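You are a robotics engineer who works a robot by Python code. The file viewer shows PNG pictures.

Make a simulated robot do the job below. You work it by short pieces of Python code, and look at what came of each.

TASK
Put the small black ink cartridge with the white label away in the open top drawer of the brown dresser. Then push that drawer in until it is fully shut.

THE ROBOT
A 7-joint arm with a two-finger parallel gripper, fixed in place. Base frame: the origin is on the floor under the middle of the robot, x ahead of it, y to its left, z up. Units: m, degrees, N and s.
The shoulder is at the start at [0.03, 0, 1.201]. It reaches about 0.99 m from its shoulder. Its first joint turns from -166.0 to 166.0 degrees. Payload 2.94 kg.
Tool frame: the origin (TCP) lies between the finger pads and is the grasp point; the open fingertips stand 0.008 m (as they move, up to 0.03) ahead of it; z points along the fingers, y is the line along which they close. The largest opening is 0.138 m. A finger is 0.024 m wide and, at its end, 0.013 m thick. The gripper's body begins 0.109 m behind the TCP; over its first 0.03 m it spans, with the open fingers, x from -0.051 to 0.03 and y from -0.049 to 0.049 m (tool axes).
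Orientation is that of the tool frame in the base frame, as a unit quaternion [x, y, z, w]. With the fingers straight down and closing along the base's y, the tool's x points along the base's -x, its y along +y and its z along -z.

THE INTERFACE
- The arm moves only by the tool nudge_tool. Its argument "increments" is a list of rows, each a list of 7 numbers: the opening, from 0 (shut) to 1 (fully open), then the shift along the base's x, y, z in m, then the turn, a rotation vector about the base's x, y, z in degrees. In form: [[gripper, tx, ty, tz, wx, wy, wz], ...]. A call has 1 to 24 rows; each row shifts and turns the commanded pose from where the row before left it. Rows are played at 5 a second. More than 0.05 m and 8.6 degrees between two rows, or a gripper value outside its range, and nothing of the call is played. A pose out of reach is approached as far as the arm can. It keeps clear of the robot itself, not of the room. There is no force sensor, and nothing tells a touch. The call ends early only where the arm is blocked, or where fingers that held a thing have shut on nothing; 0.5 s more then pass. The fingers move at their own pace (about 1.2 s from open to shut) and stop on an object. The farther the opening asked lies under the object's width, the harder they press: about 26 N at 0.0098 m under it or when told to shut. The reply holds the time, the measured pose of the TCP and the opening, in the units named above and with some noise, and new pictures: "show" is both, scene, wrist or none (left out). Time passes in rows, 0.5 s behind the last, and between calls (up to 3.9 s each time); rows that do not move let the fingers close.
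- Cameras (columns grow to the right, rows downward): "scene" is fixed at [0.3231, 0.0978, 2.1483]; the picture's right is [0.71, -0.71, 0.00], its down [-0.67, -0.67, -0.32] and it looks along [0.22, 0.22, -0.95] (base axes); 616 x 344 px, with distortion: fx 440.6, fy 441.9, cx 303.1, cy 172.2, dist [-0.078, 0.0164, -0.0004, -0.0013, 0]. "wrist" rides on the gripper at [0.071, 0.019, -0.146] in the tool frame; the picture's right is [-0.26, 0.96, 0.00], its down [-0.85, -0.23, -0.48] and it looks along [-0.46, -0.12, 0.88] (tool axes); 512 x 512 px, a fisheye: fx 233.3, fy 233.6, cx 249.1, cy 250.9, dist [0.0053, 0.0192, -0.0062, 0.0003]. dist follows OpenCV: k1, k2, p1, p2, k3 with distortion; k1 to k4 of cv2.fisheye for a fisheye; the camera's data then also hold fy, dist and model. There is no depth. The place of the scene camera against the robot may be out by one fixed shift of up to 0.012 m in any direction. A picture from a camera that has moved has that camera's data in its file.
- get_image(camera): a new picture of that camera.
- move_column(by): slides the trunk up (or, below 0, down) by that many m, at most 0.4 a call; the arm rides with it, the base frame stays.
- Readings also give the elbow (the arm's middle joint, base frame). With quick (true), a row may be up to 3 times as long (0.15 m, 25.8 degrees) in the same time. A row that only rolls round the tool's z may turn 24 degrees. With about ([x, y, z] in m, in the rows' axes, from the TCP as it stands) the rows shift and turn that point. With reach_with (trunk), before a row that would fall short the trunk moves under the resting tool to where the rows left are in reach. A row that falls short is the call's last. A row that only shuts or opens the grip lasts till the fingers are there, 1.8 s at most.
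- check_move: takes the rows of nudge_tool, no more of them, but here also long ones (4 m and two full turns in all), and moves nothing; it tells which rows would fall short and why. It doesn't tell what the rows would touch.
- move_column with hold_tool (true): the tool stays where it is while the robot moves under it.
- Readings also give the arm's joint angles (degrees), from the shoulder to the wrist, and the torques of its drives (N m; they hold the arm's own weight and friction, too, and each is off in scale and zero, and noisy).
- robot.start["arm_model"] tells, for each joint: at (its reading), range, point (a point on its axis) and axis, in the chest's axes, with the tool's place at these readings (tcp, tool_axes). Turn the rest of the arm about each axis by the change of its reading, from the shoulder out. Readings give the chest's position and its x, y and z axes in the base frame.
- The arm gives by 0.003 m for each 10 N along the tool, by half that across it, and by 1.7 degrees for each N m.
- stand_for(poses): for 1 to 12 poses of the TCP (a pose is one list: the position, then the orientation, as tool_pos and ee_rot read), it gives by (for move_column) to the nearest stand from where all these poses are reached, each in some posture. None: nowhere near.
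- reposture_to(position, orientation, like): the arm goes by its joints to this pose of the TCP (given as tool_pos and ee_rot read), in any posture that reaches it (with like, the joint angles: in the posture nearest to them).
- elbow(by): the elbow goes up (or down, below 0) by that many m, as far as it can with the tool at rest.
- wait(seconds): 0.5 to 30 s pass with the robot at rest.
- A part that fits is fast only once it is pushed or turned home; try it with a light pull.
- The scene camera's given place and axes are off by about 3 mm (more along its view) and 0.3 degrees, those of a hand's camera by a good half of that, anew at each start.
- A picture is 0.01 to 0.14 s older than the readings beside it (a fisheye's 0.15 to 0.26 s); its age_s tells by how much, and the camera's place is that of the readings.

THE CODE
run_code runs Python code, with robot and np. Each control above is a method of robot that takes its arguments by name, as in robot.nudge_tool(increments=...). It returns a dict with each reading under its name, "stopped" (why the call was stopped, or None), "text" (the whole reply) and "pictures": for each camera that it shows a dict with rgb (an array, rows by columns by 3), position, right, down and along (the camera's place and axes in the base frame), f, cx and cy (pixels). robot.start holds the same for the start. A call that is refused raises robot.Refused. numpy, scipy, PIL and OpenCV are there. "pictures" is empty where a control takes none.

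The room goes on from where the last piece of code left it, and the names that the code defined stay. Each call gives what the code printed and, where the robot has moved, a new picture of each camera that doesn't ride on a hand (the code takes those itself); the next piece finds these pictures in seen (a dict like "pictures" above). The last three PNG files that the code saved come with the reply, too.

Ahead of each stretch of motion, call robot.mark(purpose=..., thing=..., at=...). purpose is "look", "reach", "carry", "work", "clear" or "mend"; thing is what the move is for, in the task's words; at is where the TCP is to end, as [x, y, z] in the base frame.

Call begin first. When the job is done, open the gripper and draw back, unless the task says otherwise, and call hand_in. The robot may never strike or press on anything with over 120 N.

Request:
begin()

```text
The code runs in /workdir/runs/start0.
time_s: 0.0
tool_pos: [0.3503, -0.0501, 1.4679]
ee_rot: [-0.001, 1.0, 0.0, 0.0]
width: 0.1381
joint angles: [17.2, -2.1, 7.7, 67.2, 0.3, 114.9, -9.3]
joint torques: [0.26, -7.02, 0.34, -7.12, 0.05, 0.02, 0.01]
elbow: [0.0512, -0.0033, 1.5628]
trunk travel left (down, up): [-0.421, 0.033]
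chest position: [0.0006, 0.0007, 1.1995]
chest axes: [[1.0, 0.0, 0.0], [0.0, 1.0, 0.0], [0.0, 0.0, 1.0]]
at 0 s; pictures: scene
```

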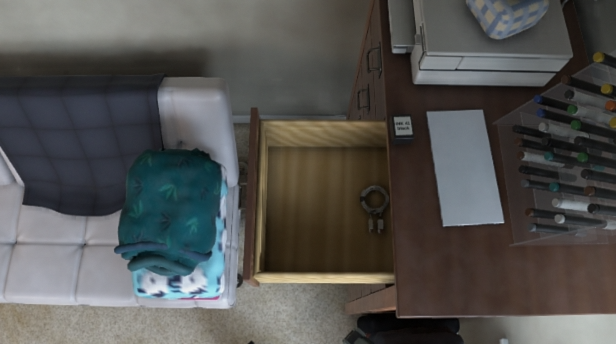

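```python
from PIL import Image
import cv2
print(robot.start.keys())
print(robot.start['text'])
print(robot.start['arm_model'])
s=robot.get_image(camera='scene'); w=robot.get_image(camera='wrist')
print(s.keys(), s['text'])
S0=s['pictures']['scene']; W0=w['pictures']['wrist']
print({k:v for k,v in S0.items() if k!='rgb'}); print({k:v for k,v in W0.items() if k!='rgb'})
Image.fromarray(S0['rgb']).resize((1848,1032),Image.LANCZOS).save('s0.png')
Image.fromarray(W0['rgb']).resize((1024,1024),Image.LANCZOS).save('w0.png')
```

```text
dict_keys(['stopped', 'text', 'time_s', 'tool_pos', 'ee_rot', 'width', 'joint angles', 'joint torques', 'elbow', 'trunk travel left (down, up)', 'chest position', 'chest axes', 'pictures', 'arm_model'])
time_s: 0.0
tool_pos: [0.3503, -0.0501, 1.4679]
ee_rot: [-0.001, 1.0, 0.0, 0.0]
width: 0.1381
joint angles: [17.2, -2.1, 7.7, 67.2, 0.3, 114.9, -9.3]
joint torques: [0.26, -7.02, 0.34, -7.12, 0.05, 0.02, 0.01]
elbow: [0.0512, -0.0033, 1.5628]
trunk travel left (down, up): [-0.421, 0.033]
chest position: [0.0006, 0.0007, 1.1995]
chest axes: [[1.0, 0.0, 0.0], [0.0, 1.0, 0.0], [0.0, 0.0, 1.0]]
{'at': [17.16, -2.14, 7.67, 67.24, 0.32, 114.87, -9.35], 'range': [[-164.0, 164.0], [-84.0, 118.0], [-147.0, 147.0], [2.0, 147.0], [-164.0, 164.0], [-115.0, 115.0], [-172.0, 172.0]], 'point': [[0.03, 0.0, -0.14], [0.03, 0.0, 0.0], [0.0262, 0.0012, 0.1079], [0.0509, -0.0017, 0.361], [0.137, -0.0157, 0.4391], [0.35, -0.0508, 0.5392], [0.3501, -0.0508, 0.4692]], 'axis': [[0.0, 0.0, -1.0], [0.295, 0.9555, 0.0], [-0.0356, 0.011, 0.9993], [0.1648, 0.9863, -0.005], [0.8952, -0.1475, 0.4206], [0.1625, 0.9867, 0.0001], [0.0001, 0.0001, -1.0]], 'slides': [False, False, False, False, False, False, False], 'tcp': [0.3501, -0.0507, 0.2672], 'tool_axes': [[-1.0, 0.0001, -0.0001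], [0.0001, 1.0, 0.0001], [0.0001, 0.0001, -1.0]]}
dict_keys(['stopped', 'text', 'taken', 'pictures']) taken
{'position': array([0.3231, 0.0978, 2.1483]), 'right': array([ 0.7078, -0.7064,  0.    ]), 'down': array([-0.6698, -0.6712, -0.3175]), 'along': array([ 0.2243,  0.2248, -0.9482]), 'f': 440.6, 'cx': 303.1, 'cy': 172.2, 'fy': 441.9, 'dist': array([-0.078 ,  0.0164, -0.0004, -0.0013,  0.    ]), 'model': 'radial', 'age_s': 0.11}
{'position': array([ 0.28  , -0.031 ,  1.6135]), 'right': array([ 0.2624,  0.9649, -0.0012]), 'down': array([ 0.8493, -0.2304,  0.475 ]), 'along': array([ 0.4581, -0.1257, -0.88  ]), 'f': 233.3, 'cx': 249.1, 'cy': 250.9, 'fy': 233.6, 'dist': array([ 0.0053,  0.0192, -0.0062,  0.0003]), 'model': 'fisheye', 'age_s': 0.203}
at 0 s; pictures: s0.png, w0.png
```

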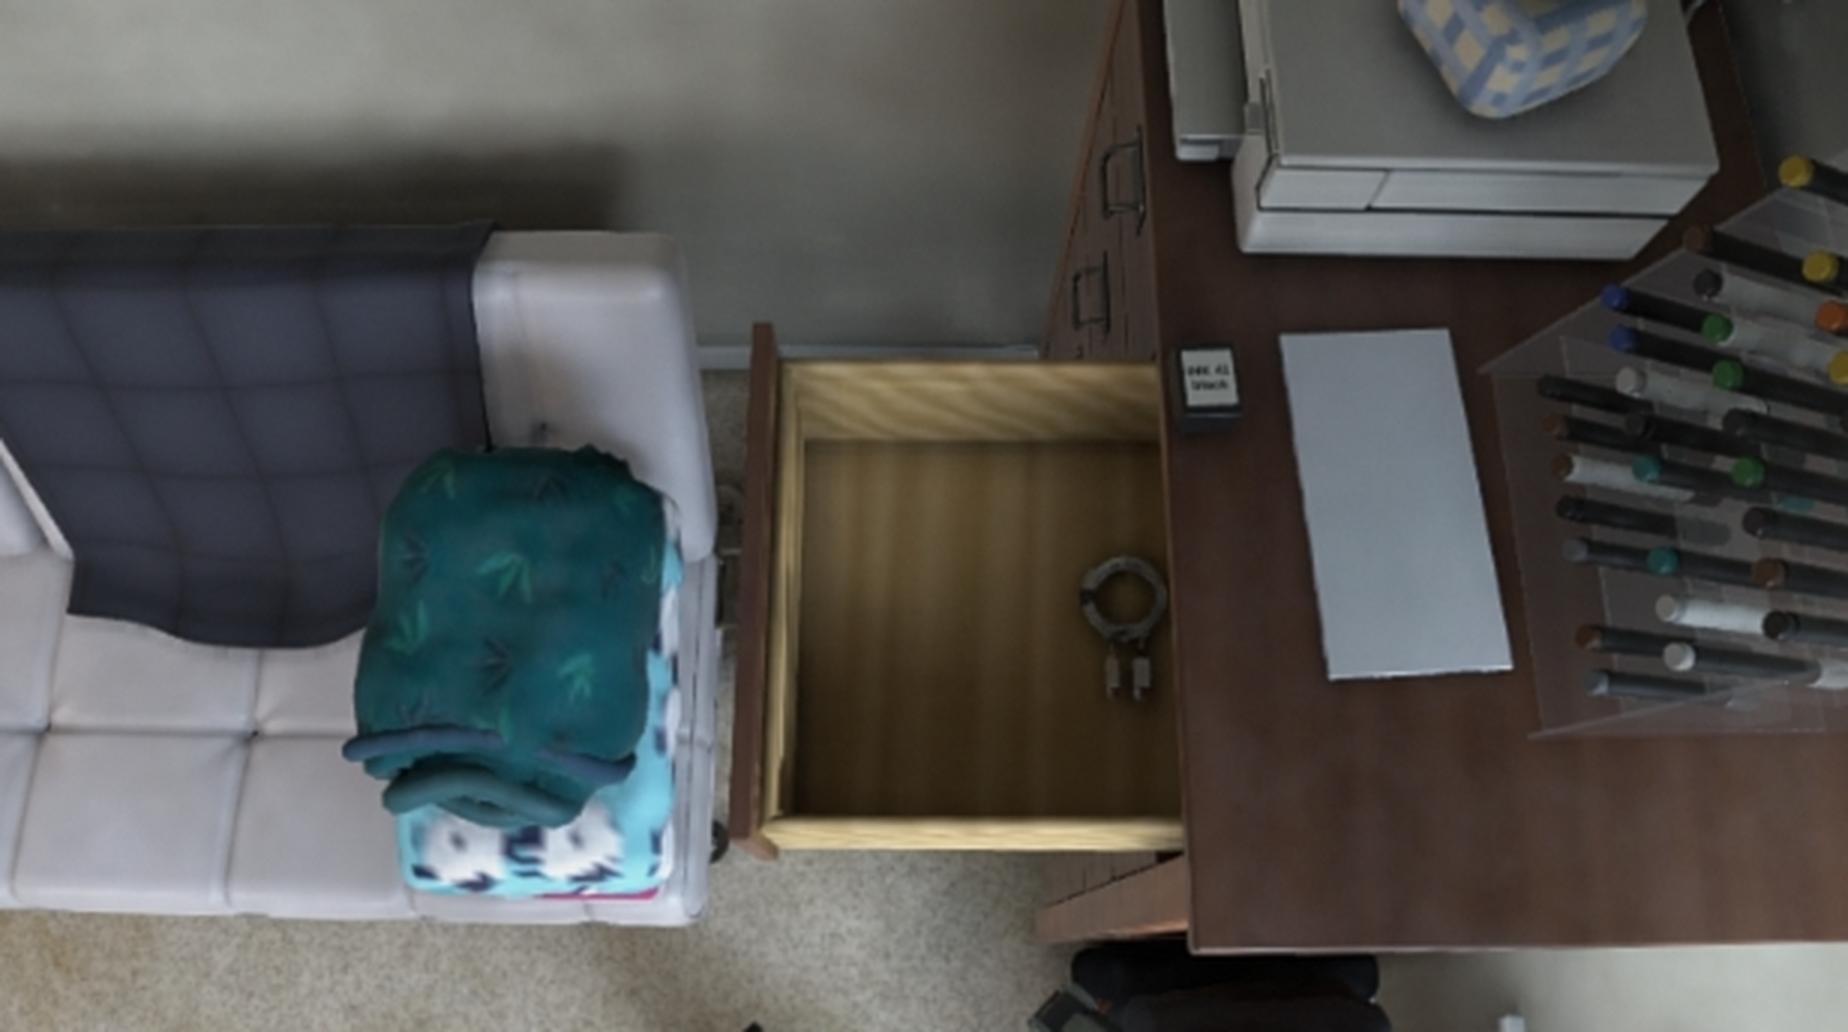

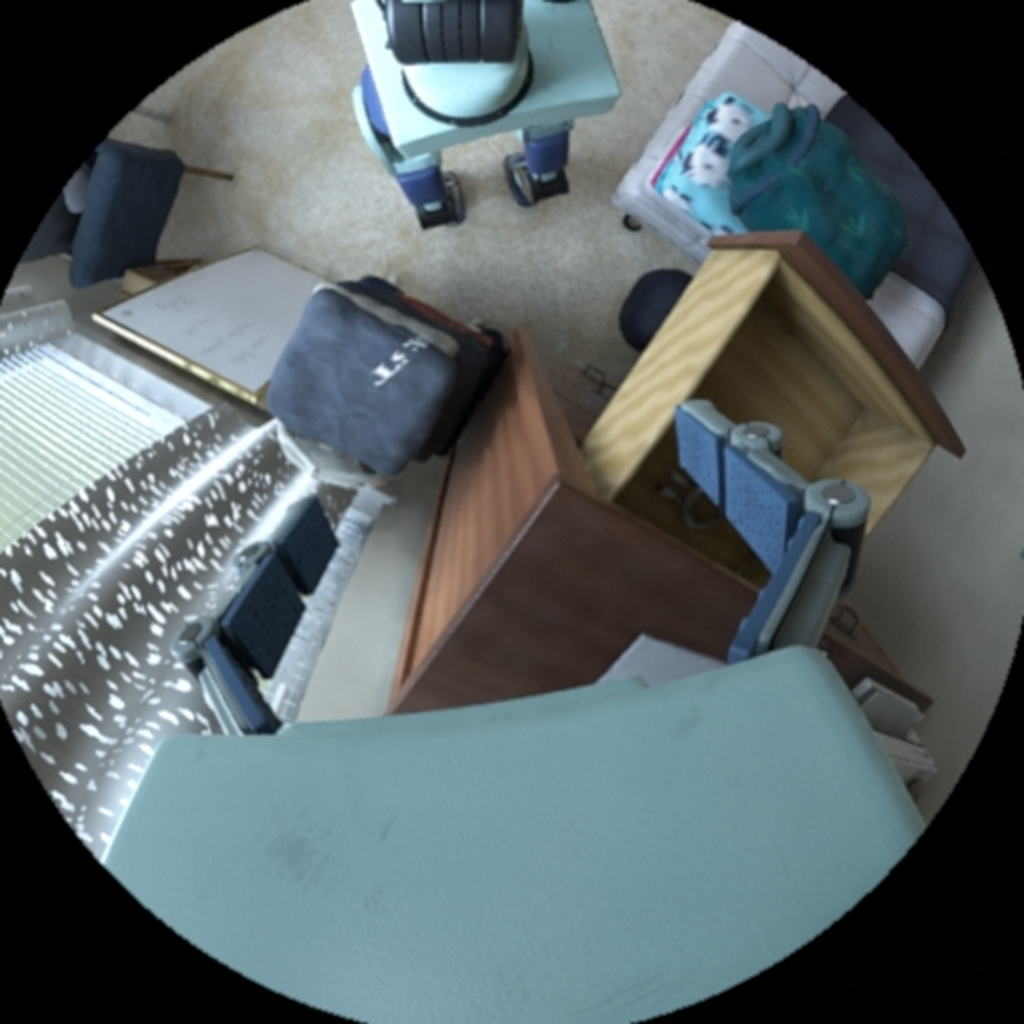

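```python
def K(c): return np.array([[c['f'],0,c['cx']],[0,c['fy'],c['cy']],[0,0,1.]])
def Rm(c): return np.array([c['right'],c['down'],c['along']]).T
def ray(c,uv):
    p=np.array(uv,float).reshape(1,1,2)
    if c['model']=='fisheye':
        xd=(p[0,0,0]-c['cx'])/c['f']; yd=(p[0,0,1]-c['cy'])/c['fy']; td=np.hypot(xd,yd); t=td; k=c['dist']
        for i in range(30): t=td/(1+k[0]*t**2+k[1]*t**4+k[2]*t**6+k[3]*t**8)
        d=np.array([np.sin(t)*xd/td,np.sin(t)*yd/td,np.cos(t)])
    else:
        q=cv2.undistortPoints(p,K(c),np.array(c['dist'])).ravel(); d=np.array([q[0],q[1],1])
    d=Rm(c)@d
    return np.array(c['position']),d/np.linalg.norm(d)
def proj(c,P):
    q=np.linalg.solve(Rm(c),np.array(P,float)-c['position'])
    if c['model']=='fisheye':
        r=np.hypot(q[0],q[1]); t=np.arctan2(r,q[2]); k=c['dist']; td=t*(1+k[0]*t**2+k[1]*t**4+k[2]*t**6+k[3]*t**8)
        return np.array([c['cx']+c['f']*td*q[0]/r,c['cy']+c['fy']*td*q[1]/r])
    return cv2.projectPoints(q.reshape(1,1,3),np.zeros(3),np.zeros(3),K(c),np.array(c['dist']))[0].ravel()
def tri(*obs):
    A=np.zeros((3,3));b=np.zeros(3);rs=[ray(c,uv) for c,uv in obs]
    for o,d in rs:
        M=np.eye(3)-np.outer(d,d);A+=M;b+=M@o
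    P=np.linalg.solve(A,b)
    return P,[round(float(np.linalg.norm(np.cross(P-o,d))),4) for o,d in rs]
def onz(c,uv,z):
    o,d=ray(c,uv);return o+d*(z-o[2])/d[2]
def crop(c,x0,y0,x1,y1,k,name,gamma=1.0,pts=[]):
    a=c['rgb'][y0:y1,x0:x1].astype(np.float32)/255
    a=(np.clip(cv2.resize(a,None,fx=k,fy=k,interpolation=cv2.INTER_CUBIC),0,1)**gamma*255).astype(np.uint8).copy()
    for x in range((x0+9)//10*10,x1,10):
        X=int((x-x0+.5)*k);cv2.line(a,(X,0),(X,8),(255,255,0),1);cv2.putText(a,str(x),(X-12,20),0,.38,(255,255,0),1)
    for y in range((y0+9)//10*10,y1,10):
        Y=int((y-y0+.5)*k);cv2.line(a,(0,Y),(8,Y),(255,255,0),1);cv2.putText(a,str(y),(10,Y+4),0,.38,(255,255,0),1)
    for P in pts:
        u=proj(c,P);cv2.circle(a,(int((u[0]-x0+.5)*k),int((u[1]-y0+.5)*k)),2,(255,0,0),-1)
    Image.fromarray(a).save(name)
def avg(cam,n=8):
    L=[robot.get_image(camera=cam)['pictures'][cam] for i in range(n)]
    c=dict(L[-1]);c['rgb']=np.mean([l['rgb'] for l in L],0).astype(np.uint8)
    for k in ['position','right','down','along']: c[k]=np.mean([l[k] for l in L],0)
    return c
S0=avg('scene');W0=avg('wrist')
np.set_printoptions(precision=4,suppress=True)
u=lambda x,y,k:((x+.5)/k-.5,(y+.5)/k-.5)
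print('corner',tri((S0,u(1192,950,3)),(W0,u(560,478,2))))
print('front far',tri((S0,u(755,323,3)),(W0,u(965,452,2))))
print('front near',tri((S0,u(729,838,3)),(W0,u(803,232,2))))
print('inner near',tri((S0,u(775,818,3)),(W0,u(778,263,2))))
crop(S0,370,95,440,160,14,'a.png',.7)
crop(S0,215,95,300,300,5,'b.png',.7)
crop(W0,260,100,500,330,5,'c.png',.8)
```

```text
corner (array([ 0.4534, -0.0266,  1.2645]), [0.0012, 0.0012])
front far (array([0.5656, 0.5116, 1.2321]), [0.0011, 0.0011])
front near (array([0.29  , 0.2395, 1.2354]), [0.0009, 0.0009])
inner near (array([0.3203, 0.2334, 1.194 ]), [0.002, 0.002])
at 0 s; pictures: a.png, b.png, c.png
```

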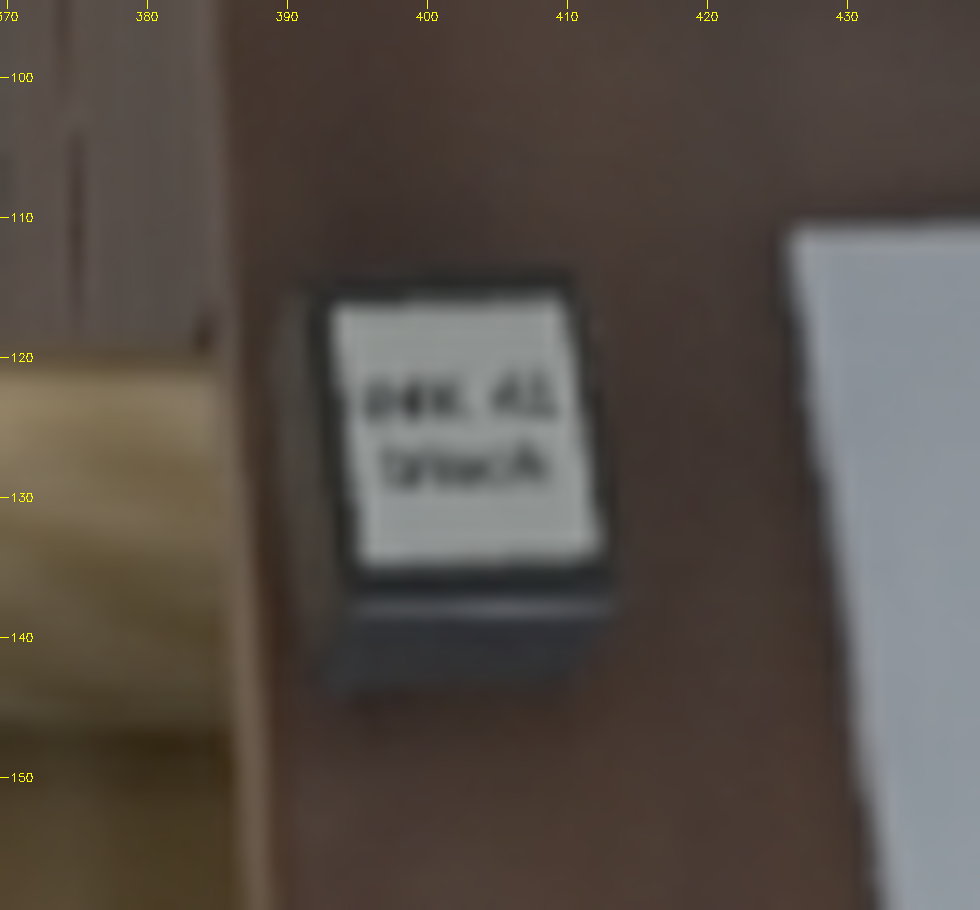

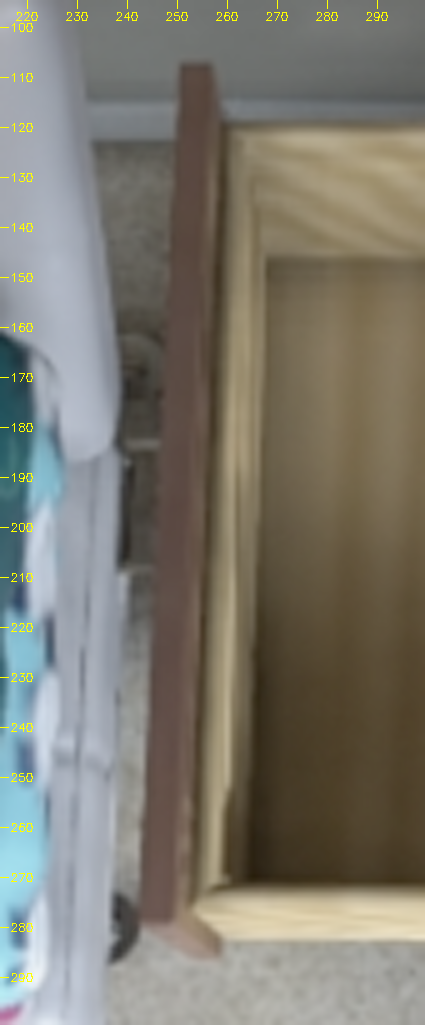

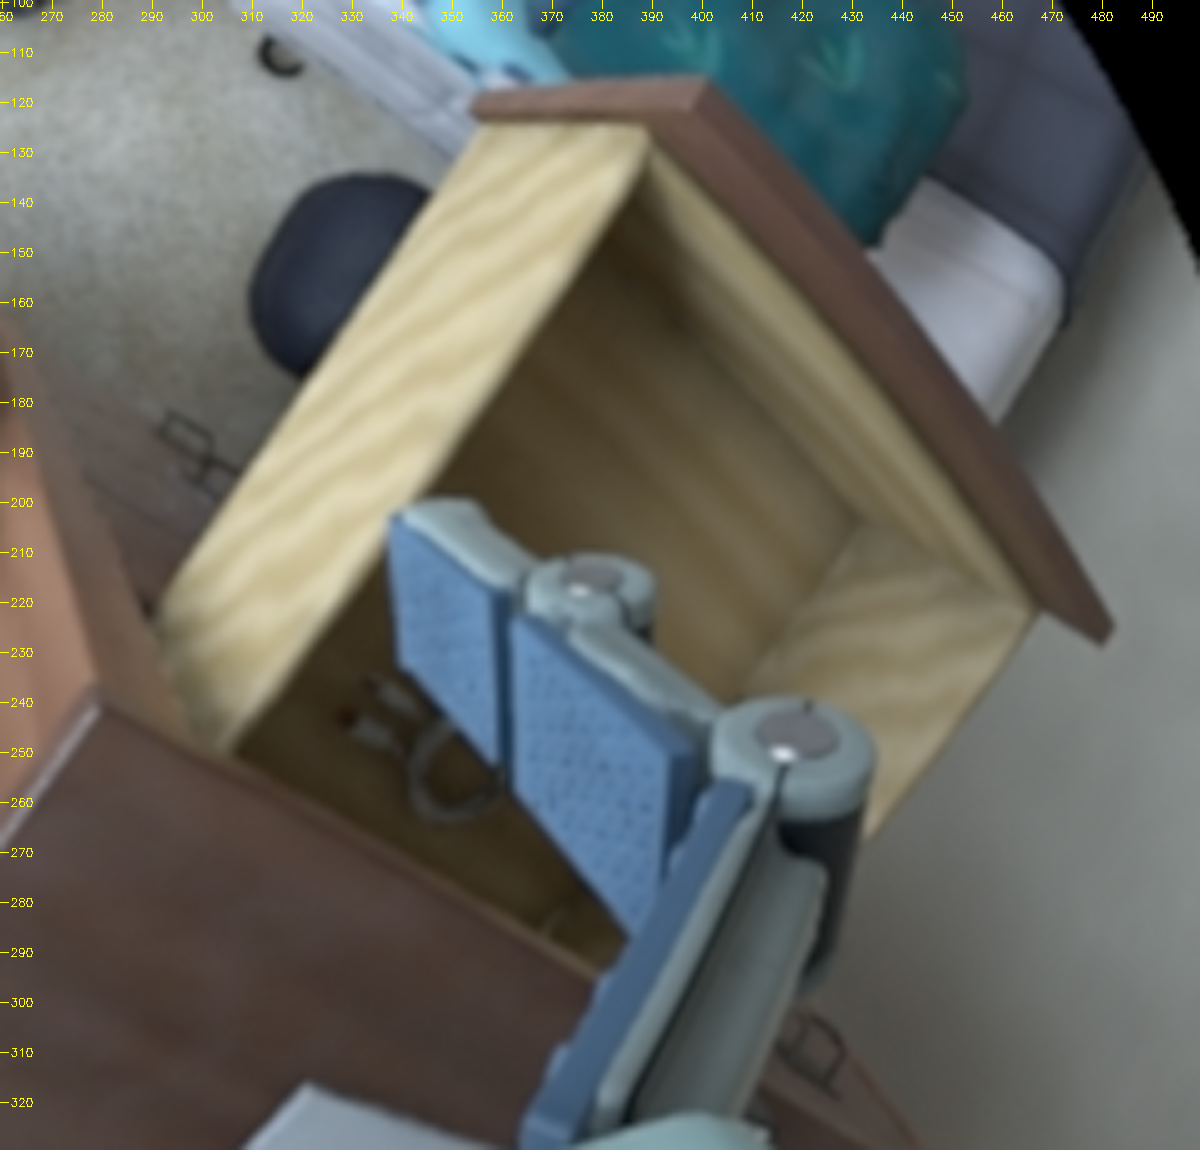

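```python
print('paper corner',tri((S0,u(1329,679,3)),(W0,(321,316))))
print('floor far corner',tri((S0,(267.5,146)),(W0,(432,204))))
print('front bottom',tri((S0,(258.5,286)),(W0,(354,123.5))))
print('ring',tri((S0,u(1123,598,3)),(W0,(351,253))))
print('plug',tri((S0,u(1141,700,3)),(W0,(329,243))))
print('side top near',tri((S0,(253,276)),(W0,(389,125))))
zt=1.263
e=[onz(S0,p,zt) for p in [u(1192,950,3),(387.5,159),(385,100),u(1139,10,3)]]
print(e)
A=e[-1]-e[0];A/=np.linalg.norm(A);print(A,np.degrees(np.arctan2(A[1],A[0])))
N=np.array([A[1],-A[0],0]);O=e[0].copy();O[2]=0
D=lambda P:np.array([(P-O)@A,(P-O)@N,P[2]])
B=lambda a,n,z:O+a*A+n*N+np.array([0,0,z])
for h in [.02,.025,.03,.035]:
    print(h,[D(onz(S0,p,zt+h)) for p in [(391.5,114.5),(410.7,114),(413.5,137.8),(394.3,138.3)]])
print('bottom',[D(onz(S0,p,zt)) for p in [(392.3,144),(410.5,143.5)]])
for p in [(250.5,107.5),(257,107.5),(243,279),(249.5,279)]: print(D(onz(S0,p,1.234)))
print('paper',[D(onz(S0,u(*p,3),zt)) for p in [(1280,335),(1448,328),(1511,667),(1329,679)]])
print('printer',[D(onz(S0,u(*p,3),zt)) for p in [(1243,255),(1630,260)]])
print('rack',[D(onz(S0,u(*p,3),zt)) for p in [(1480,372),(1530,738)]])
print('sofa',tri((S0,u(345,750,3)),(W0,u(790,105,2))), tri((S0,u(700,920,3)),(W0,u(615,200,2))))
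crop(S0,330,0,616,260,4,'a.png',.7)
crop(S0,225,150,265,225,12,'b.png',.6)
```

```text
paper corner (array([0.6508, 0.0244, 1.2689]), [0.0013, 0.0013])
floor far corner (array([0.5685, 0.4818, 1.0406]), [0.0013, 0.0013])
front bottom (array([0.3009, 0.2292, 1.0441]), [0.0006, 0.0006])
ring (array([0.6628, 0.1779, 1.0441]), [0.0003, 0.0003])
plug (array([0.6031, 0.1078, 1.0594]), [0.0013, 0.0013])
side top near (array([0.3078, 0.2349, 1.1959]), [0.0016, 0.0016])
[array([ 0.4542, -0.0279,  1.263 ]), array([0.6819, 0.2007, 1.263 ]), array([0.7841, 0.2983, 1.263 ]), array([0.9763, 0.4855, 1.263 ])]
[0.713  0.7012 0.    ] 44.51954865910983
0.02 [array([0.4183, 0.007 , 1.283 ]), array([0.4202, 0.0493, 1.283 ]), array([0.3641, 0.0513, 1.283 ]), array([0.3624, 0.0098, 1.283 ])]
0.025 [array([0.4159, 0.0059, 1.288 ]), array([0.4177, 0.0479, 1.288 ]), array([0.3619, 0.0499, 1.288 ]), array([0.3603, 0.0086, 1.288 ])]
0.03 [array([0.4134, 0.0048, 1.293 ]), array([0.4152, 0.0466, 1.293 ]), array([0.3598, 0.0486, 1.293 ]), array([0.3581, 0.0075, 1.293 ])]
0.035 [array([0.411 , 0.0037, 1.298 ]), array([0.4128, 0.0453, 1.298 ]), array([0.3577, 0.0472, 1.298 ]), array([0.356 , 0.0064, 1.298 ])]
bottom [array([0.3574, 0.009 , 1.263 ]), array([0.3591, 0.049 , 1.263 ])]
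[ 0.4567 -0.3072  1.234 ]
[ 0.4568 -0.2922  1.234 ]
[ 0.0711 -0.3045  1.234 ]
[ 0.0713 -0.2913  1.234 ]
paper [array([0.4371, 0.0905, 1.263 ]), array([0.4452, 0.2199, 1.263 ]), array([0.1862, 0.2331, 1.263 ]), array([0.1776, 0.1037, 1.263 ])]
printer [array([0.5043, 0.0678, 1.263 ]), array([0.5069, 0.3739, 1.263 ])]
rack [array([0.4093, 0.2398, 1.263 ]), array([0.1369, 0.2402, 1.263 ])]
sofa (array([0.0033, 0.7293, 0.6035]), [0.009, 0.009]) (array([0.1516, 0.3386, 0.2483]), [0.0, 0.0])
at 0 s; pictures: a.png, b.png
```

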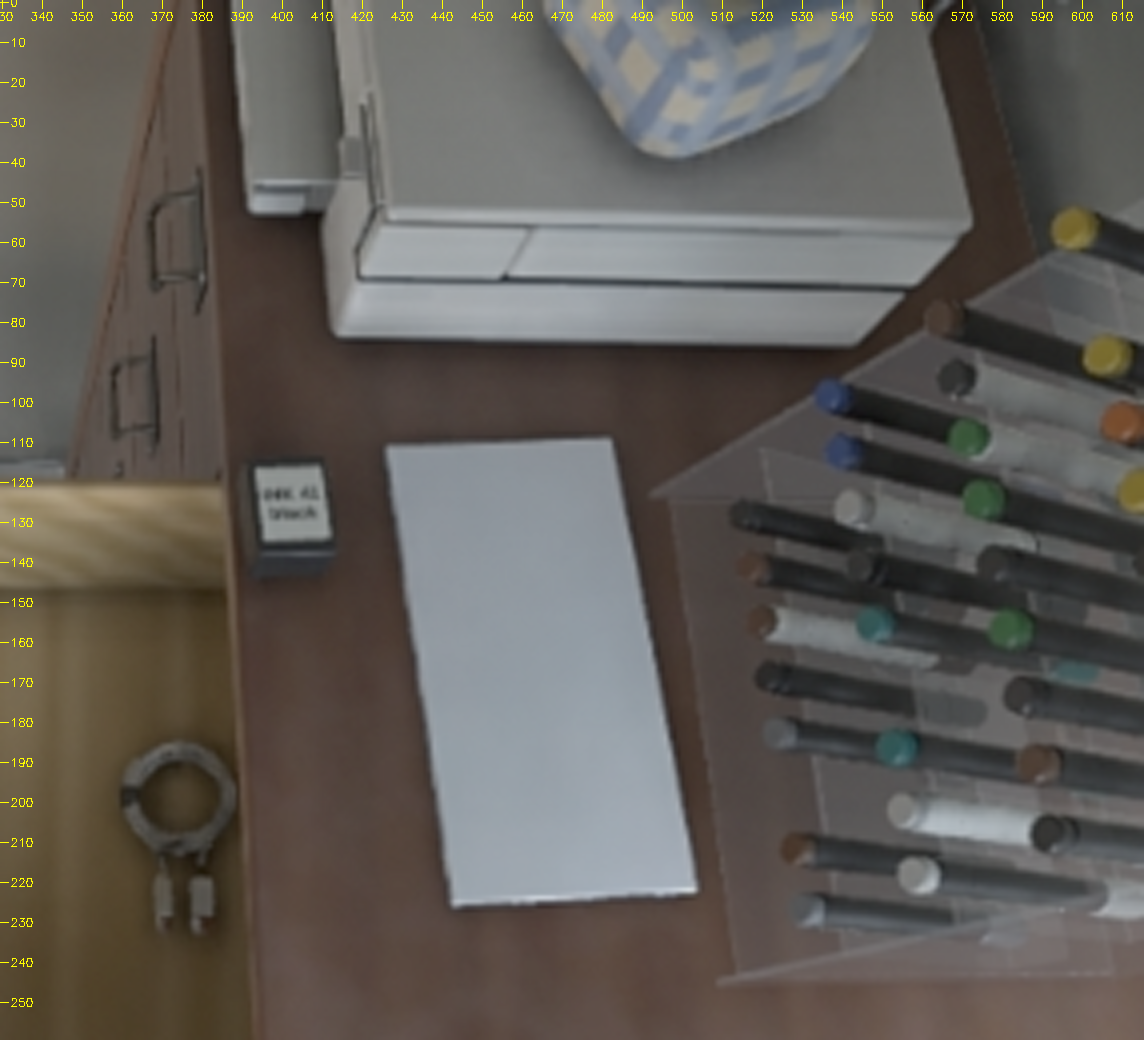

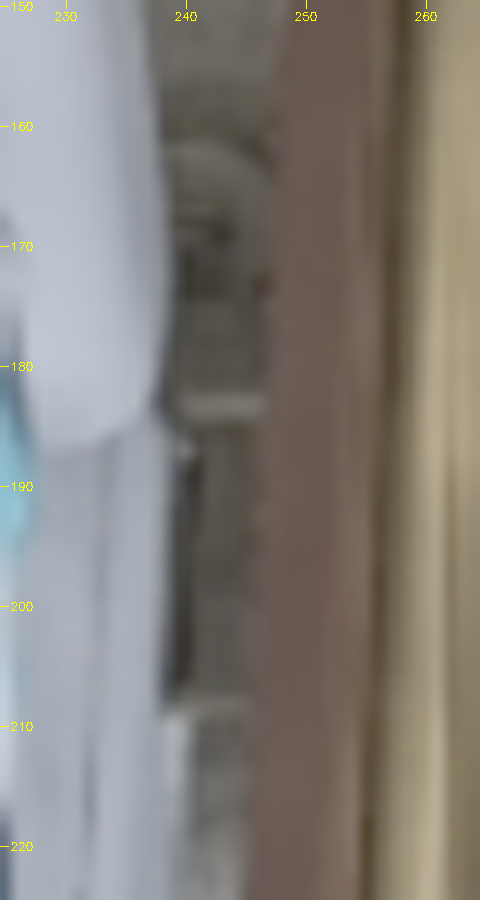

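```python
from scipy.spatial.transform import Rotation as Ro, Slerp
Z=np.array([0,0,1.])
def ori(tilt,yaw):
    h=np.array([np.cos(np.radians(yaw)),np.sin(np.radians(yaw)),0]);t=np.radians(tilt)
    z=h*np.sin(t)-Z*np.cos(t);x=-h*np.cos(t)-Z*np.sin(t)
    return Ro.from_matrix(np.array([x,np.cross(z,x),z]).T)
cp=np.array(robot.start['tool_pos']);cR=Ro.from_quat(robot.start['ee_rot']);cg=1.0
def longrows(poses,p=None,R=None):
    p=cp if p is None else p;R=cR if R is None else R;rows=[]
    for P,Q in poses:
        rows.append([.5,*(P-p),*(Q*R.inv()).as_rotvec(degrees=True)]);p,R=P,Q
    return [[float(x) for x in r] for r in rows]
for t in [28,32,36,40]:
    R=ori(t,46.5);z=R.apply([0,0,1])
    G=B(.386,.027,1.281)-.02*z
    poses=[(G-.07*z+[0,0,.03],R),(G,R),(G+[0,0,.05],R),(B(.33,-.14,1.33),R),(B(.33,-.14,1.08),R),(B(.3,-.14,1.32),R),(B(.264,-.39,1.32),ori(45,-45.5)),(B(.264,-.37,1.22),ori(45,-45.5)),(B(.264,0,1.22),ori(45,-45.5))]
    print(t,robot.check_move(increments=longrows(poses))['text'])
# fingertips in tool frame
for uv,y in [((338,203),.069),((339.5,232),.069),((157,247),-.069),((169,271),-.069),((358,218),.069),((359,253),.069)]:
    o,d=ray(W0,uv);o=cR.inv().apply(o-cp);d=cR.inv().apply(d);print(o+d*(y-o[1])/d[1])
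```

```text
28 would fall short: row 1, 2, 3, 4 (row 1: the arm is stretched; short by 0.073 m and 9.0 degrees; another posture of the arm reaches the last pose; with reach_with the robot looks for a place from which the rows are in reach)
32 would fall short: row 1, 3 (row 1: the arm is stretched; short by 0.022 m and 3.0 degrees; another posture of the arm reaches the last pose; with reach_with the robot looks for a place from which the rows are in reach)
36 every row is in reach
40 every row is in reach
[0.0104 0.069  0.0096]
[-0.0152  0.069   0.014 ]
[ 0.0142 -0.069   0.004 ]
[-0.0084 -0.069   0.0043]
[ 0.0124  0.069  -0.0262]
[-0.0125  0.069  -0.0249]
at 0 s; pictures: scene
```

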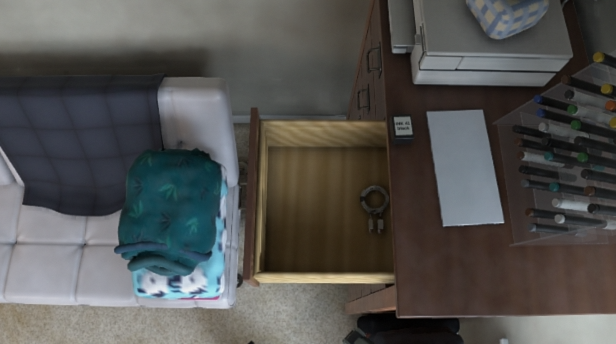

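```python
from scipy.interpolate import PchipInterpolator
def plan(pts,R1=None,g1=None,step=.035,astep=6.,rot_span=(0,1),g_span=(0,1),blend=.04,nmin=3):
    P=[cp.copy()]+[np.array(p,float) for p in pts];R1=cR if R1 is None else R1;g1=cg if g1 is None else g1
    C=[P[0]]
    for i in range(1,len(P)-1):
        a=P[i-1]-P[i];b=P[i+1]-P[i];la=np.linalg.norm(a);lb=np.linalg.norm(b)
        bl=blend[i-1] if np.ndim(blend) else blend
        p0=P[i]+a/la*min(bl,la*.5);p2=P[i]+b/lb*min(bl,lb*.5)
        C+=[(1-t)**2*p0+2*t*(1-t)*P[i]+t*t*p2 for t in np.linspace(0,1,15)]
    C=np.array(C+[P[-1]]);s=np.r_[0,np.cumsum(np.linalg.norm(np.diff(C,axis=0),axis=1))];L=s[-1]
    rv=(R1*cR.inv()).as_rotvec(degrees=True)
    n=max(nmin,int(np.ceil(1.4*max(L/step,np.linalg.norm(rv)/astep/(rot_span[1]-rot_span[0])))))
    t=np.arange(1,n+1)/n;f=.2*t+.8*(3*t*t-2*t**3)
    rows=[];p=cp;r0=0
    for fi in f:
        q=np.array([np.interp(fi*L,s,C[:,k]) for k in range(3)]);r=np.clip((fi-rot_span[0])/(rot_span[1]-rot_span[0]),0,1);gg=np.clip((fi-g_span[0])/(g_span[1]-g_span[0]),0,1)
        rows.append([float(x) for x in [np.clip(cg+(g1-cg)*gg,0,1),*(q-p),*(rv*(r-r0))]]);p=q;r0=r
    return rows
def play(rows):
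    global cp,cR,cg,last
    last=robot.nudge_tool(increments=rows)
    for r in rows:
        cp=cp+np.array(r[1:4]);cR=Ro.from_rotvec(r[4:7],degrees=True)*cR;cg=r[0]
    print(last['text']);print('stopped',last['stopped'],'cmd',cp,'D',D(cp),'meas D',D(np.array(last['tool_pos'])))
    return last
Rg=ori(38,46.9);zg=Rg.apply([0,0,1])
G=B(.386,.027,1.281)-.02*zg
pre=G-.085*zg
rows=plan([pre],Rg,.6,step=.045)
print(len(rows));c=robot.check_move(increments=rows)['text'];print(c)
if 'every row' in c:
    robot.mark(purpose='reach',thing='small black ink cartridge',at=G.tolist())
    play(rows)
    robot.get_image(camera='wrist');W1=avg('wrist',4);S1=avg('scene',3)
    box=[B(a,n,z) for a,n in [(.4134,.0048),(.4152,.0466),(.3598,.0486),(.3581,.0075)] for z in [1.263,1.293]]
    crop(W1,0,0,512,512,2,'a.png',.8,box)
    crop(W1,170,110,350,290,6,'b.png',.7)
```

```text
14
every row is in reach
time_s: 3.2
tool_pos: [0.7043, 0.1748, 1.3623]
ee_rot: [-0.377, 0.868, 0.131, 0.297]
width: 0.0826
joint angles: [4.4, 33.9, 20.8, 47.3, 11.2, 69.8, -37.9]
joint torques: [0.95, -17.77, 2.51, -8.85, 0.75, -0.85, 0.03]
elbow: [0.2562, -0.0036, 1.4818]
joints allow a turn about the tool's z of: [220.0, -150.0]
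trunk travel left (down, up): [-0.421, 0.033]
chest position: [0.0006, 0.0008, 1.1995]
chest axes: [[1.0, 0.0, 0.0], [0.0, 1.0, -0.0001], [0.0, 0.0001, 1.0]]
stopped None cmd [0.7042 0.1763 1.3637] D [0.3214 0.0297 1.3637] meas D [0.3205 0.0308 1.3623]
at 3 s; pictures: scene, a.png, b.png
```

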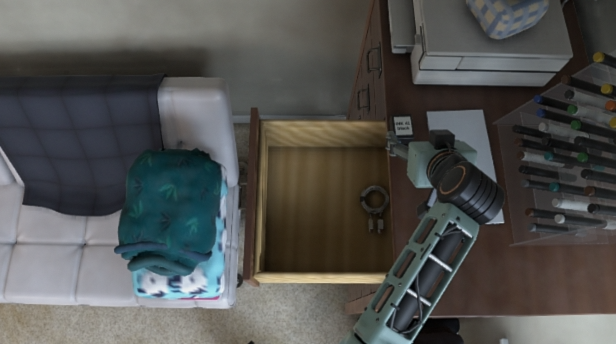

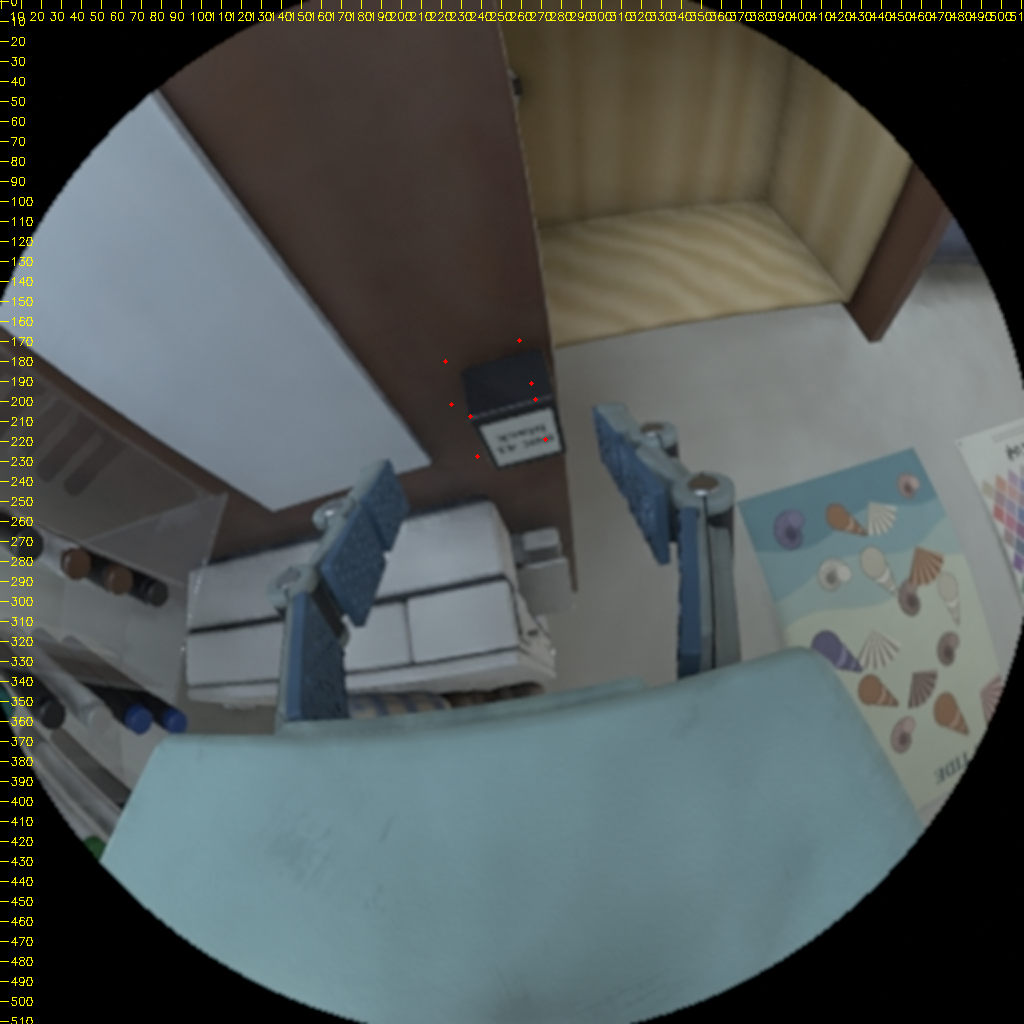

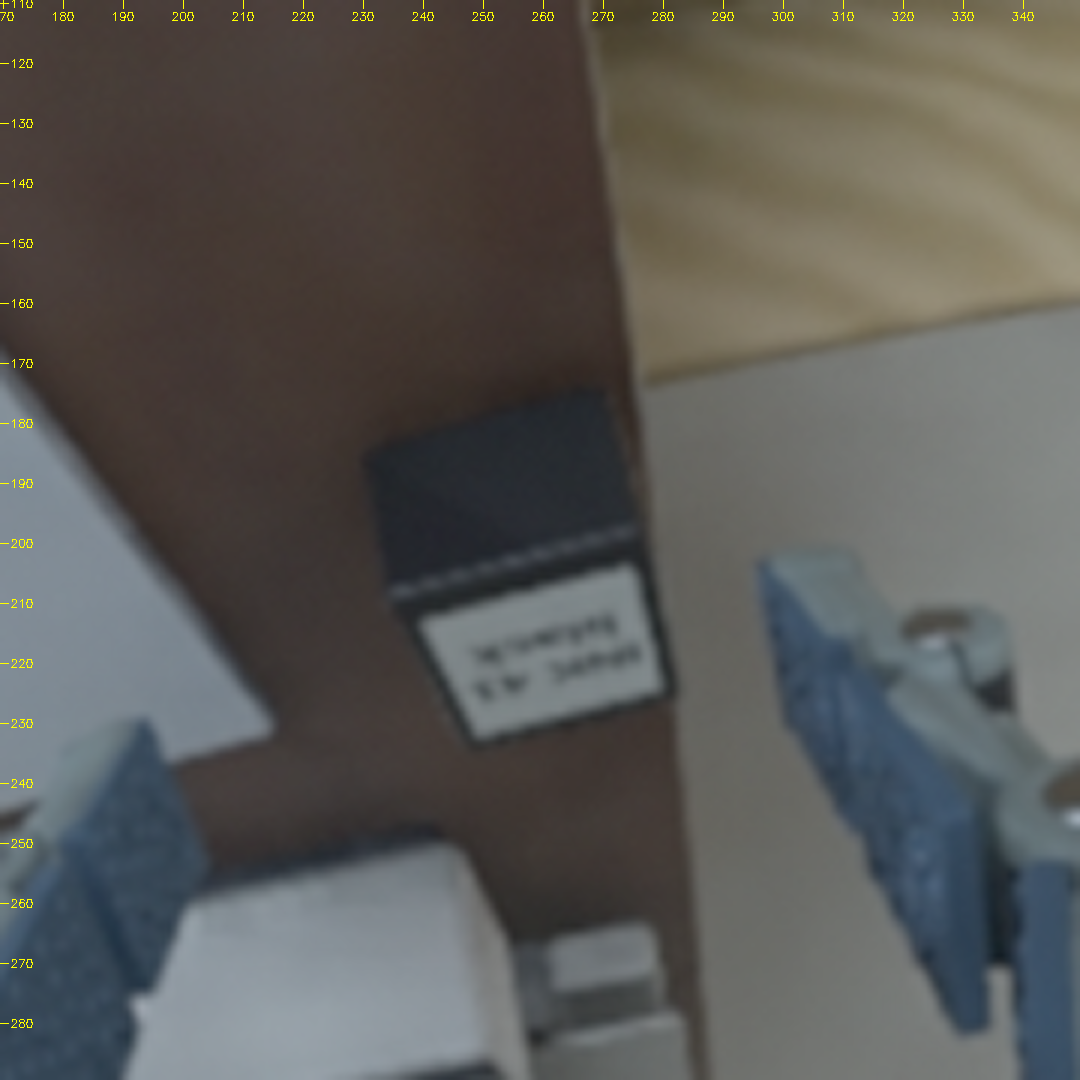

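```python
from scipy.optimize import least_squares
cams={'S':S0,'W0':W0,'W1':W1}
obs={
'corner':{'S':u(1192,950,3),'W0':(279,239)},
'frontfar_o':{'S':(250.5,107.5),'W0':(482.5,225),'W1':u(882,340,2)},
'frontfar_i':{'S':(257,107.5),'W0':(480,229),'W1':u(868,342,2)},
'frontnear_o':{'S':(243,279),'W0':(401,115)},
'frontbot':{'S':(258.5,286),'W0':(354,123.5)},
'floorfar':{'S':(267.5,146),'W0':(432,204),'W1':u(768,201,2)},
'sidefar':{'S':(259,119.5),'W0':(467.5,222),'W1':u(847,303,2)},
'paper_nn':{'S':u(1329,679,3),'W0':(321,316)},
'paper_fn':{'S':(425.8,110.8),'W1':(215.5,231.5)},
'paper_ff':{'S':(482.3,109),'W1':u(273,512,2)},
'ring':{'S':u(1123,598,3),'W0':(351,253)},
'l1':{'S':(393.1,116.1),'W1':(280.5,224)},
'l2':{'S':(409.6,115.6),'W1':(249,232.8)},
'l3':{'S':(412.4,133.9),'W1':(239.3,212.7)},
'l4':{'S':(395.3,135),'W1':(275,203.2)},
'b1':{'S':(392.3,144),'W1':(269.7,173.5)},
'b2':{'S':(410.5,143.5),'W1':(230,184.5)},
'printer':{'S':(413,84),'W1':(245,249)},
}
def adj(c,dp,dr):
    c=dict(c);M=Rm(c);c['position']=c['position']+M@dp;M=M@Ro.from_rotvec(dr,degrees=True).as_matrix()
    c['right'],c['down'],c['along']=M.T;return c
def bundle(extra=None):
    names=list(obs);X0=np.array([tri(*[(cams[k],v) for k,v in obs[n].items()])[0] for n in names]);wn=[k for k in cams if k!='S'];m=12+6*len(wn)
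    def mk(x):
        C={'S':adj(cams['S'],x[:3],x[3:6])}
        for i,k in enumerate(wn): C[k]=adj(cams[k],x[6:9]+x[12+6*i:15+6*i],x[9:12]+x[15+6*i:18+6*i])
        return C,dict(zip(names,x[m:].reshape(-1,3)))
    sig=np.array([.007]*3+[.25]*3+[.0015]*3+[.17]*3+([.0006]*3+[.08]*3)*len(wn))
    def res(x):
        C,X=mk(x);r=[x[:m]/sig]
        for n in names:
            for k,v in obs[n].items(): r.append((proj(C[k],X[n])-v)/.6)
        r.append([(X[k][2]-X['l1'][2])/.0005 for k in ['l2','l3','l4']]+[(X['frontfar_o'][2]-X['frontnear_o'][2])/.0005])
        return np.concatenate(r)
    s=least_squares(res,np.r_[np.zeros(m),X0.ravel()],loss='soft_l1',x_scale='jac');print(s.cost,s.x[:12])
    return mk(s.x)
C,X=bundle()
for n in X: print(n,D(X[n]),{k:np.round(proj(C[k],X[n])-v,1).tolist() for k,v in obs[n].items()})
mp=np.array(last['tool_pos']);mR=Ro.from_quat(last['ee_rot'])
for uv,y in [((296,203),.0413),((300,229.5),.0413),((194,229),-.0413),((204.5,254),-.0413)]:
    o,d=ray(C['W1'],uv);o=mR.inv().apply(o-mp);d=mR.inv().apply(d);print(o+d*(y-o[1])/d[1], o+d*((.012 if uv[1] in(203,229) else -.012)-o[0])/d[0])
```

```text
9.018637839610896 [-0.0026  0.003   0.0073 -0.1441  0.0043 -0.3594 -0.0002 -0.0004 -0.001
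  0.023   0.0435 -0.0135]
corner [-0.0017 -0.0039  1.2693] {'S': [-0.1, -0.0], 'W0': [-0.1, 0.1]}
frontfar_o [ 0.4423 -0.308   1.243 ] {'S': [0.0, 0.6], 'W0': [0.3, -0.3], 'W1': [-0.3, 0.4]}
frontfar_i [ 0.4451 -0.2941  1.2408] {'S': [-0.2, 0.1], 'W0': [-0.3, 0.1], 'W1': [0.0, 0.1]}
frontnear_o [ 0.0656 -0.3044  1.243 ] {'S': [-0.5, 0.3], 'W0': [-0.1, 0.6]}
frontbot [ 0.0657 -0.289   1.059 ] {'S': [0.4, -0.2], 'W0': [0.0, -0.5]}
floorfar [ 0.4217 -0.2826  1.0622] {'S': [-0.1, 0.5], 'W0': [0.8, 0.1], 'W1': [-0.3, 0.1]}
sidefar [ 0.435  -0.2912  1.2018] {'S': [0.5, -0.5], 'W0': [0.4, -0.1], 'W1': [0.1, -0.5]}
paper_nn [0.1726 0.0951 1.2749] {'S': [-0.2, -0.1], 'W0': [-0.2, 0.1]}
paper_fn [0.4216 0.0769 1.2858] {'S': [0.2, 0.0], 'W1': [0.1, -0.0]}
paper_ff [0.4285 0.2005 1.2878] {'S': [-0.4, -0.2], 'W1': [-0.3, 0.0]}
ring [ 0.2854 -0.0052  1.0558] {'S': [0.1, 0.0], 'W0': [0.1, -0.1]}
l1 [ 0.3944 -0.0013  1.3118] {'S': [0.0, 0.2], 'W1': [0.0, 0.2]}
l2 [0.3972 0.034  1.3118] {'S': [0.2, -0.2], 'W1': [0.1, -0.2]}
l3 [0.3554 0.0364 1.3118] {'S': [-0.1, 0.0], 'W1': [-0.0, 0.0]}
l4 [0.353  0.0019 1.3118] {'S': [0.4, -0.3], 'W1': [0.1, -0.2]}
b1 [ 0.3442 -0.0002  1.2825] {'S': [-0.1, 0.1], 'W1': [-0.0, 0.0]}
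b2 [0.3463 0.0395 1.2827] {'S': [0.3, -0.1], 'W1': [0.1, -0.1]}
printer [0.4845 0.0513 1.2891] {'S': [-0.4, 0.0], 'W1': [-0.2, 0.1]}
[0.0133 0.0413 0.0209] [0.012  0.0418 0.0246]
[-0.0124  0.0413  0.0281] [-0.012   0.0412  0.0273]
[ 0.0126 -0.0413  0.0237] [ 0.012  -0.0419  0.0253]
[-0.0119 -0.0413  0.0249] [-0.012  -0.0414  0.0251]
at 3 s; pictures: none, as the robot has not moved
```

```python
tp=[mp+mR.apply([x,y,.025]) for x in(-.012,.012) for y in (-.0413,.0413,.054,-.054)]
S1c=dict(C['S']);S1c['rgb']=avg('scene',8)['rgb']
crop(S1c,375,105,465,185,12,'a.png',.7,tp)
crop(W0,255,215,345,335,9,'b.png',.8)
crop(S0,380,210,460,330,9,'c.png',.8)
```

```text
at 3 s; pictures: a.png, b.png, c.png
```

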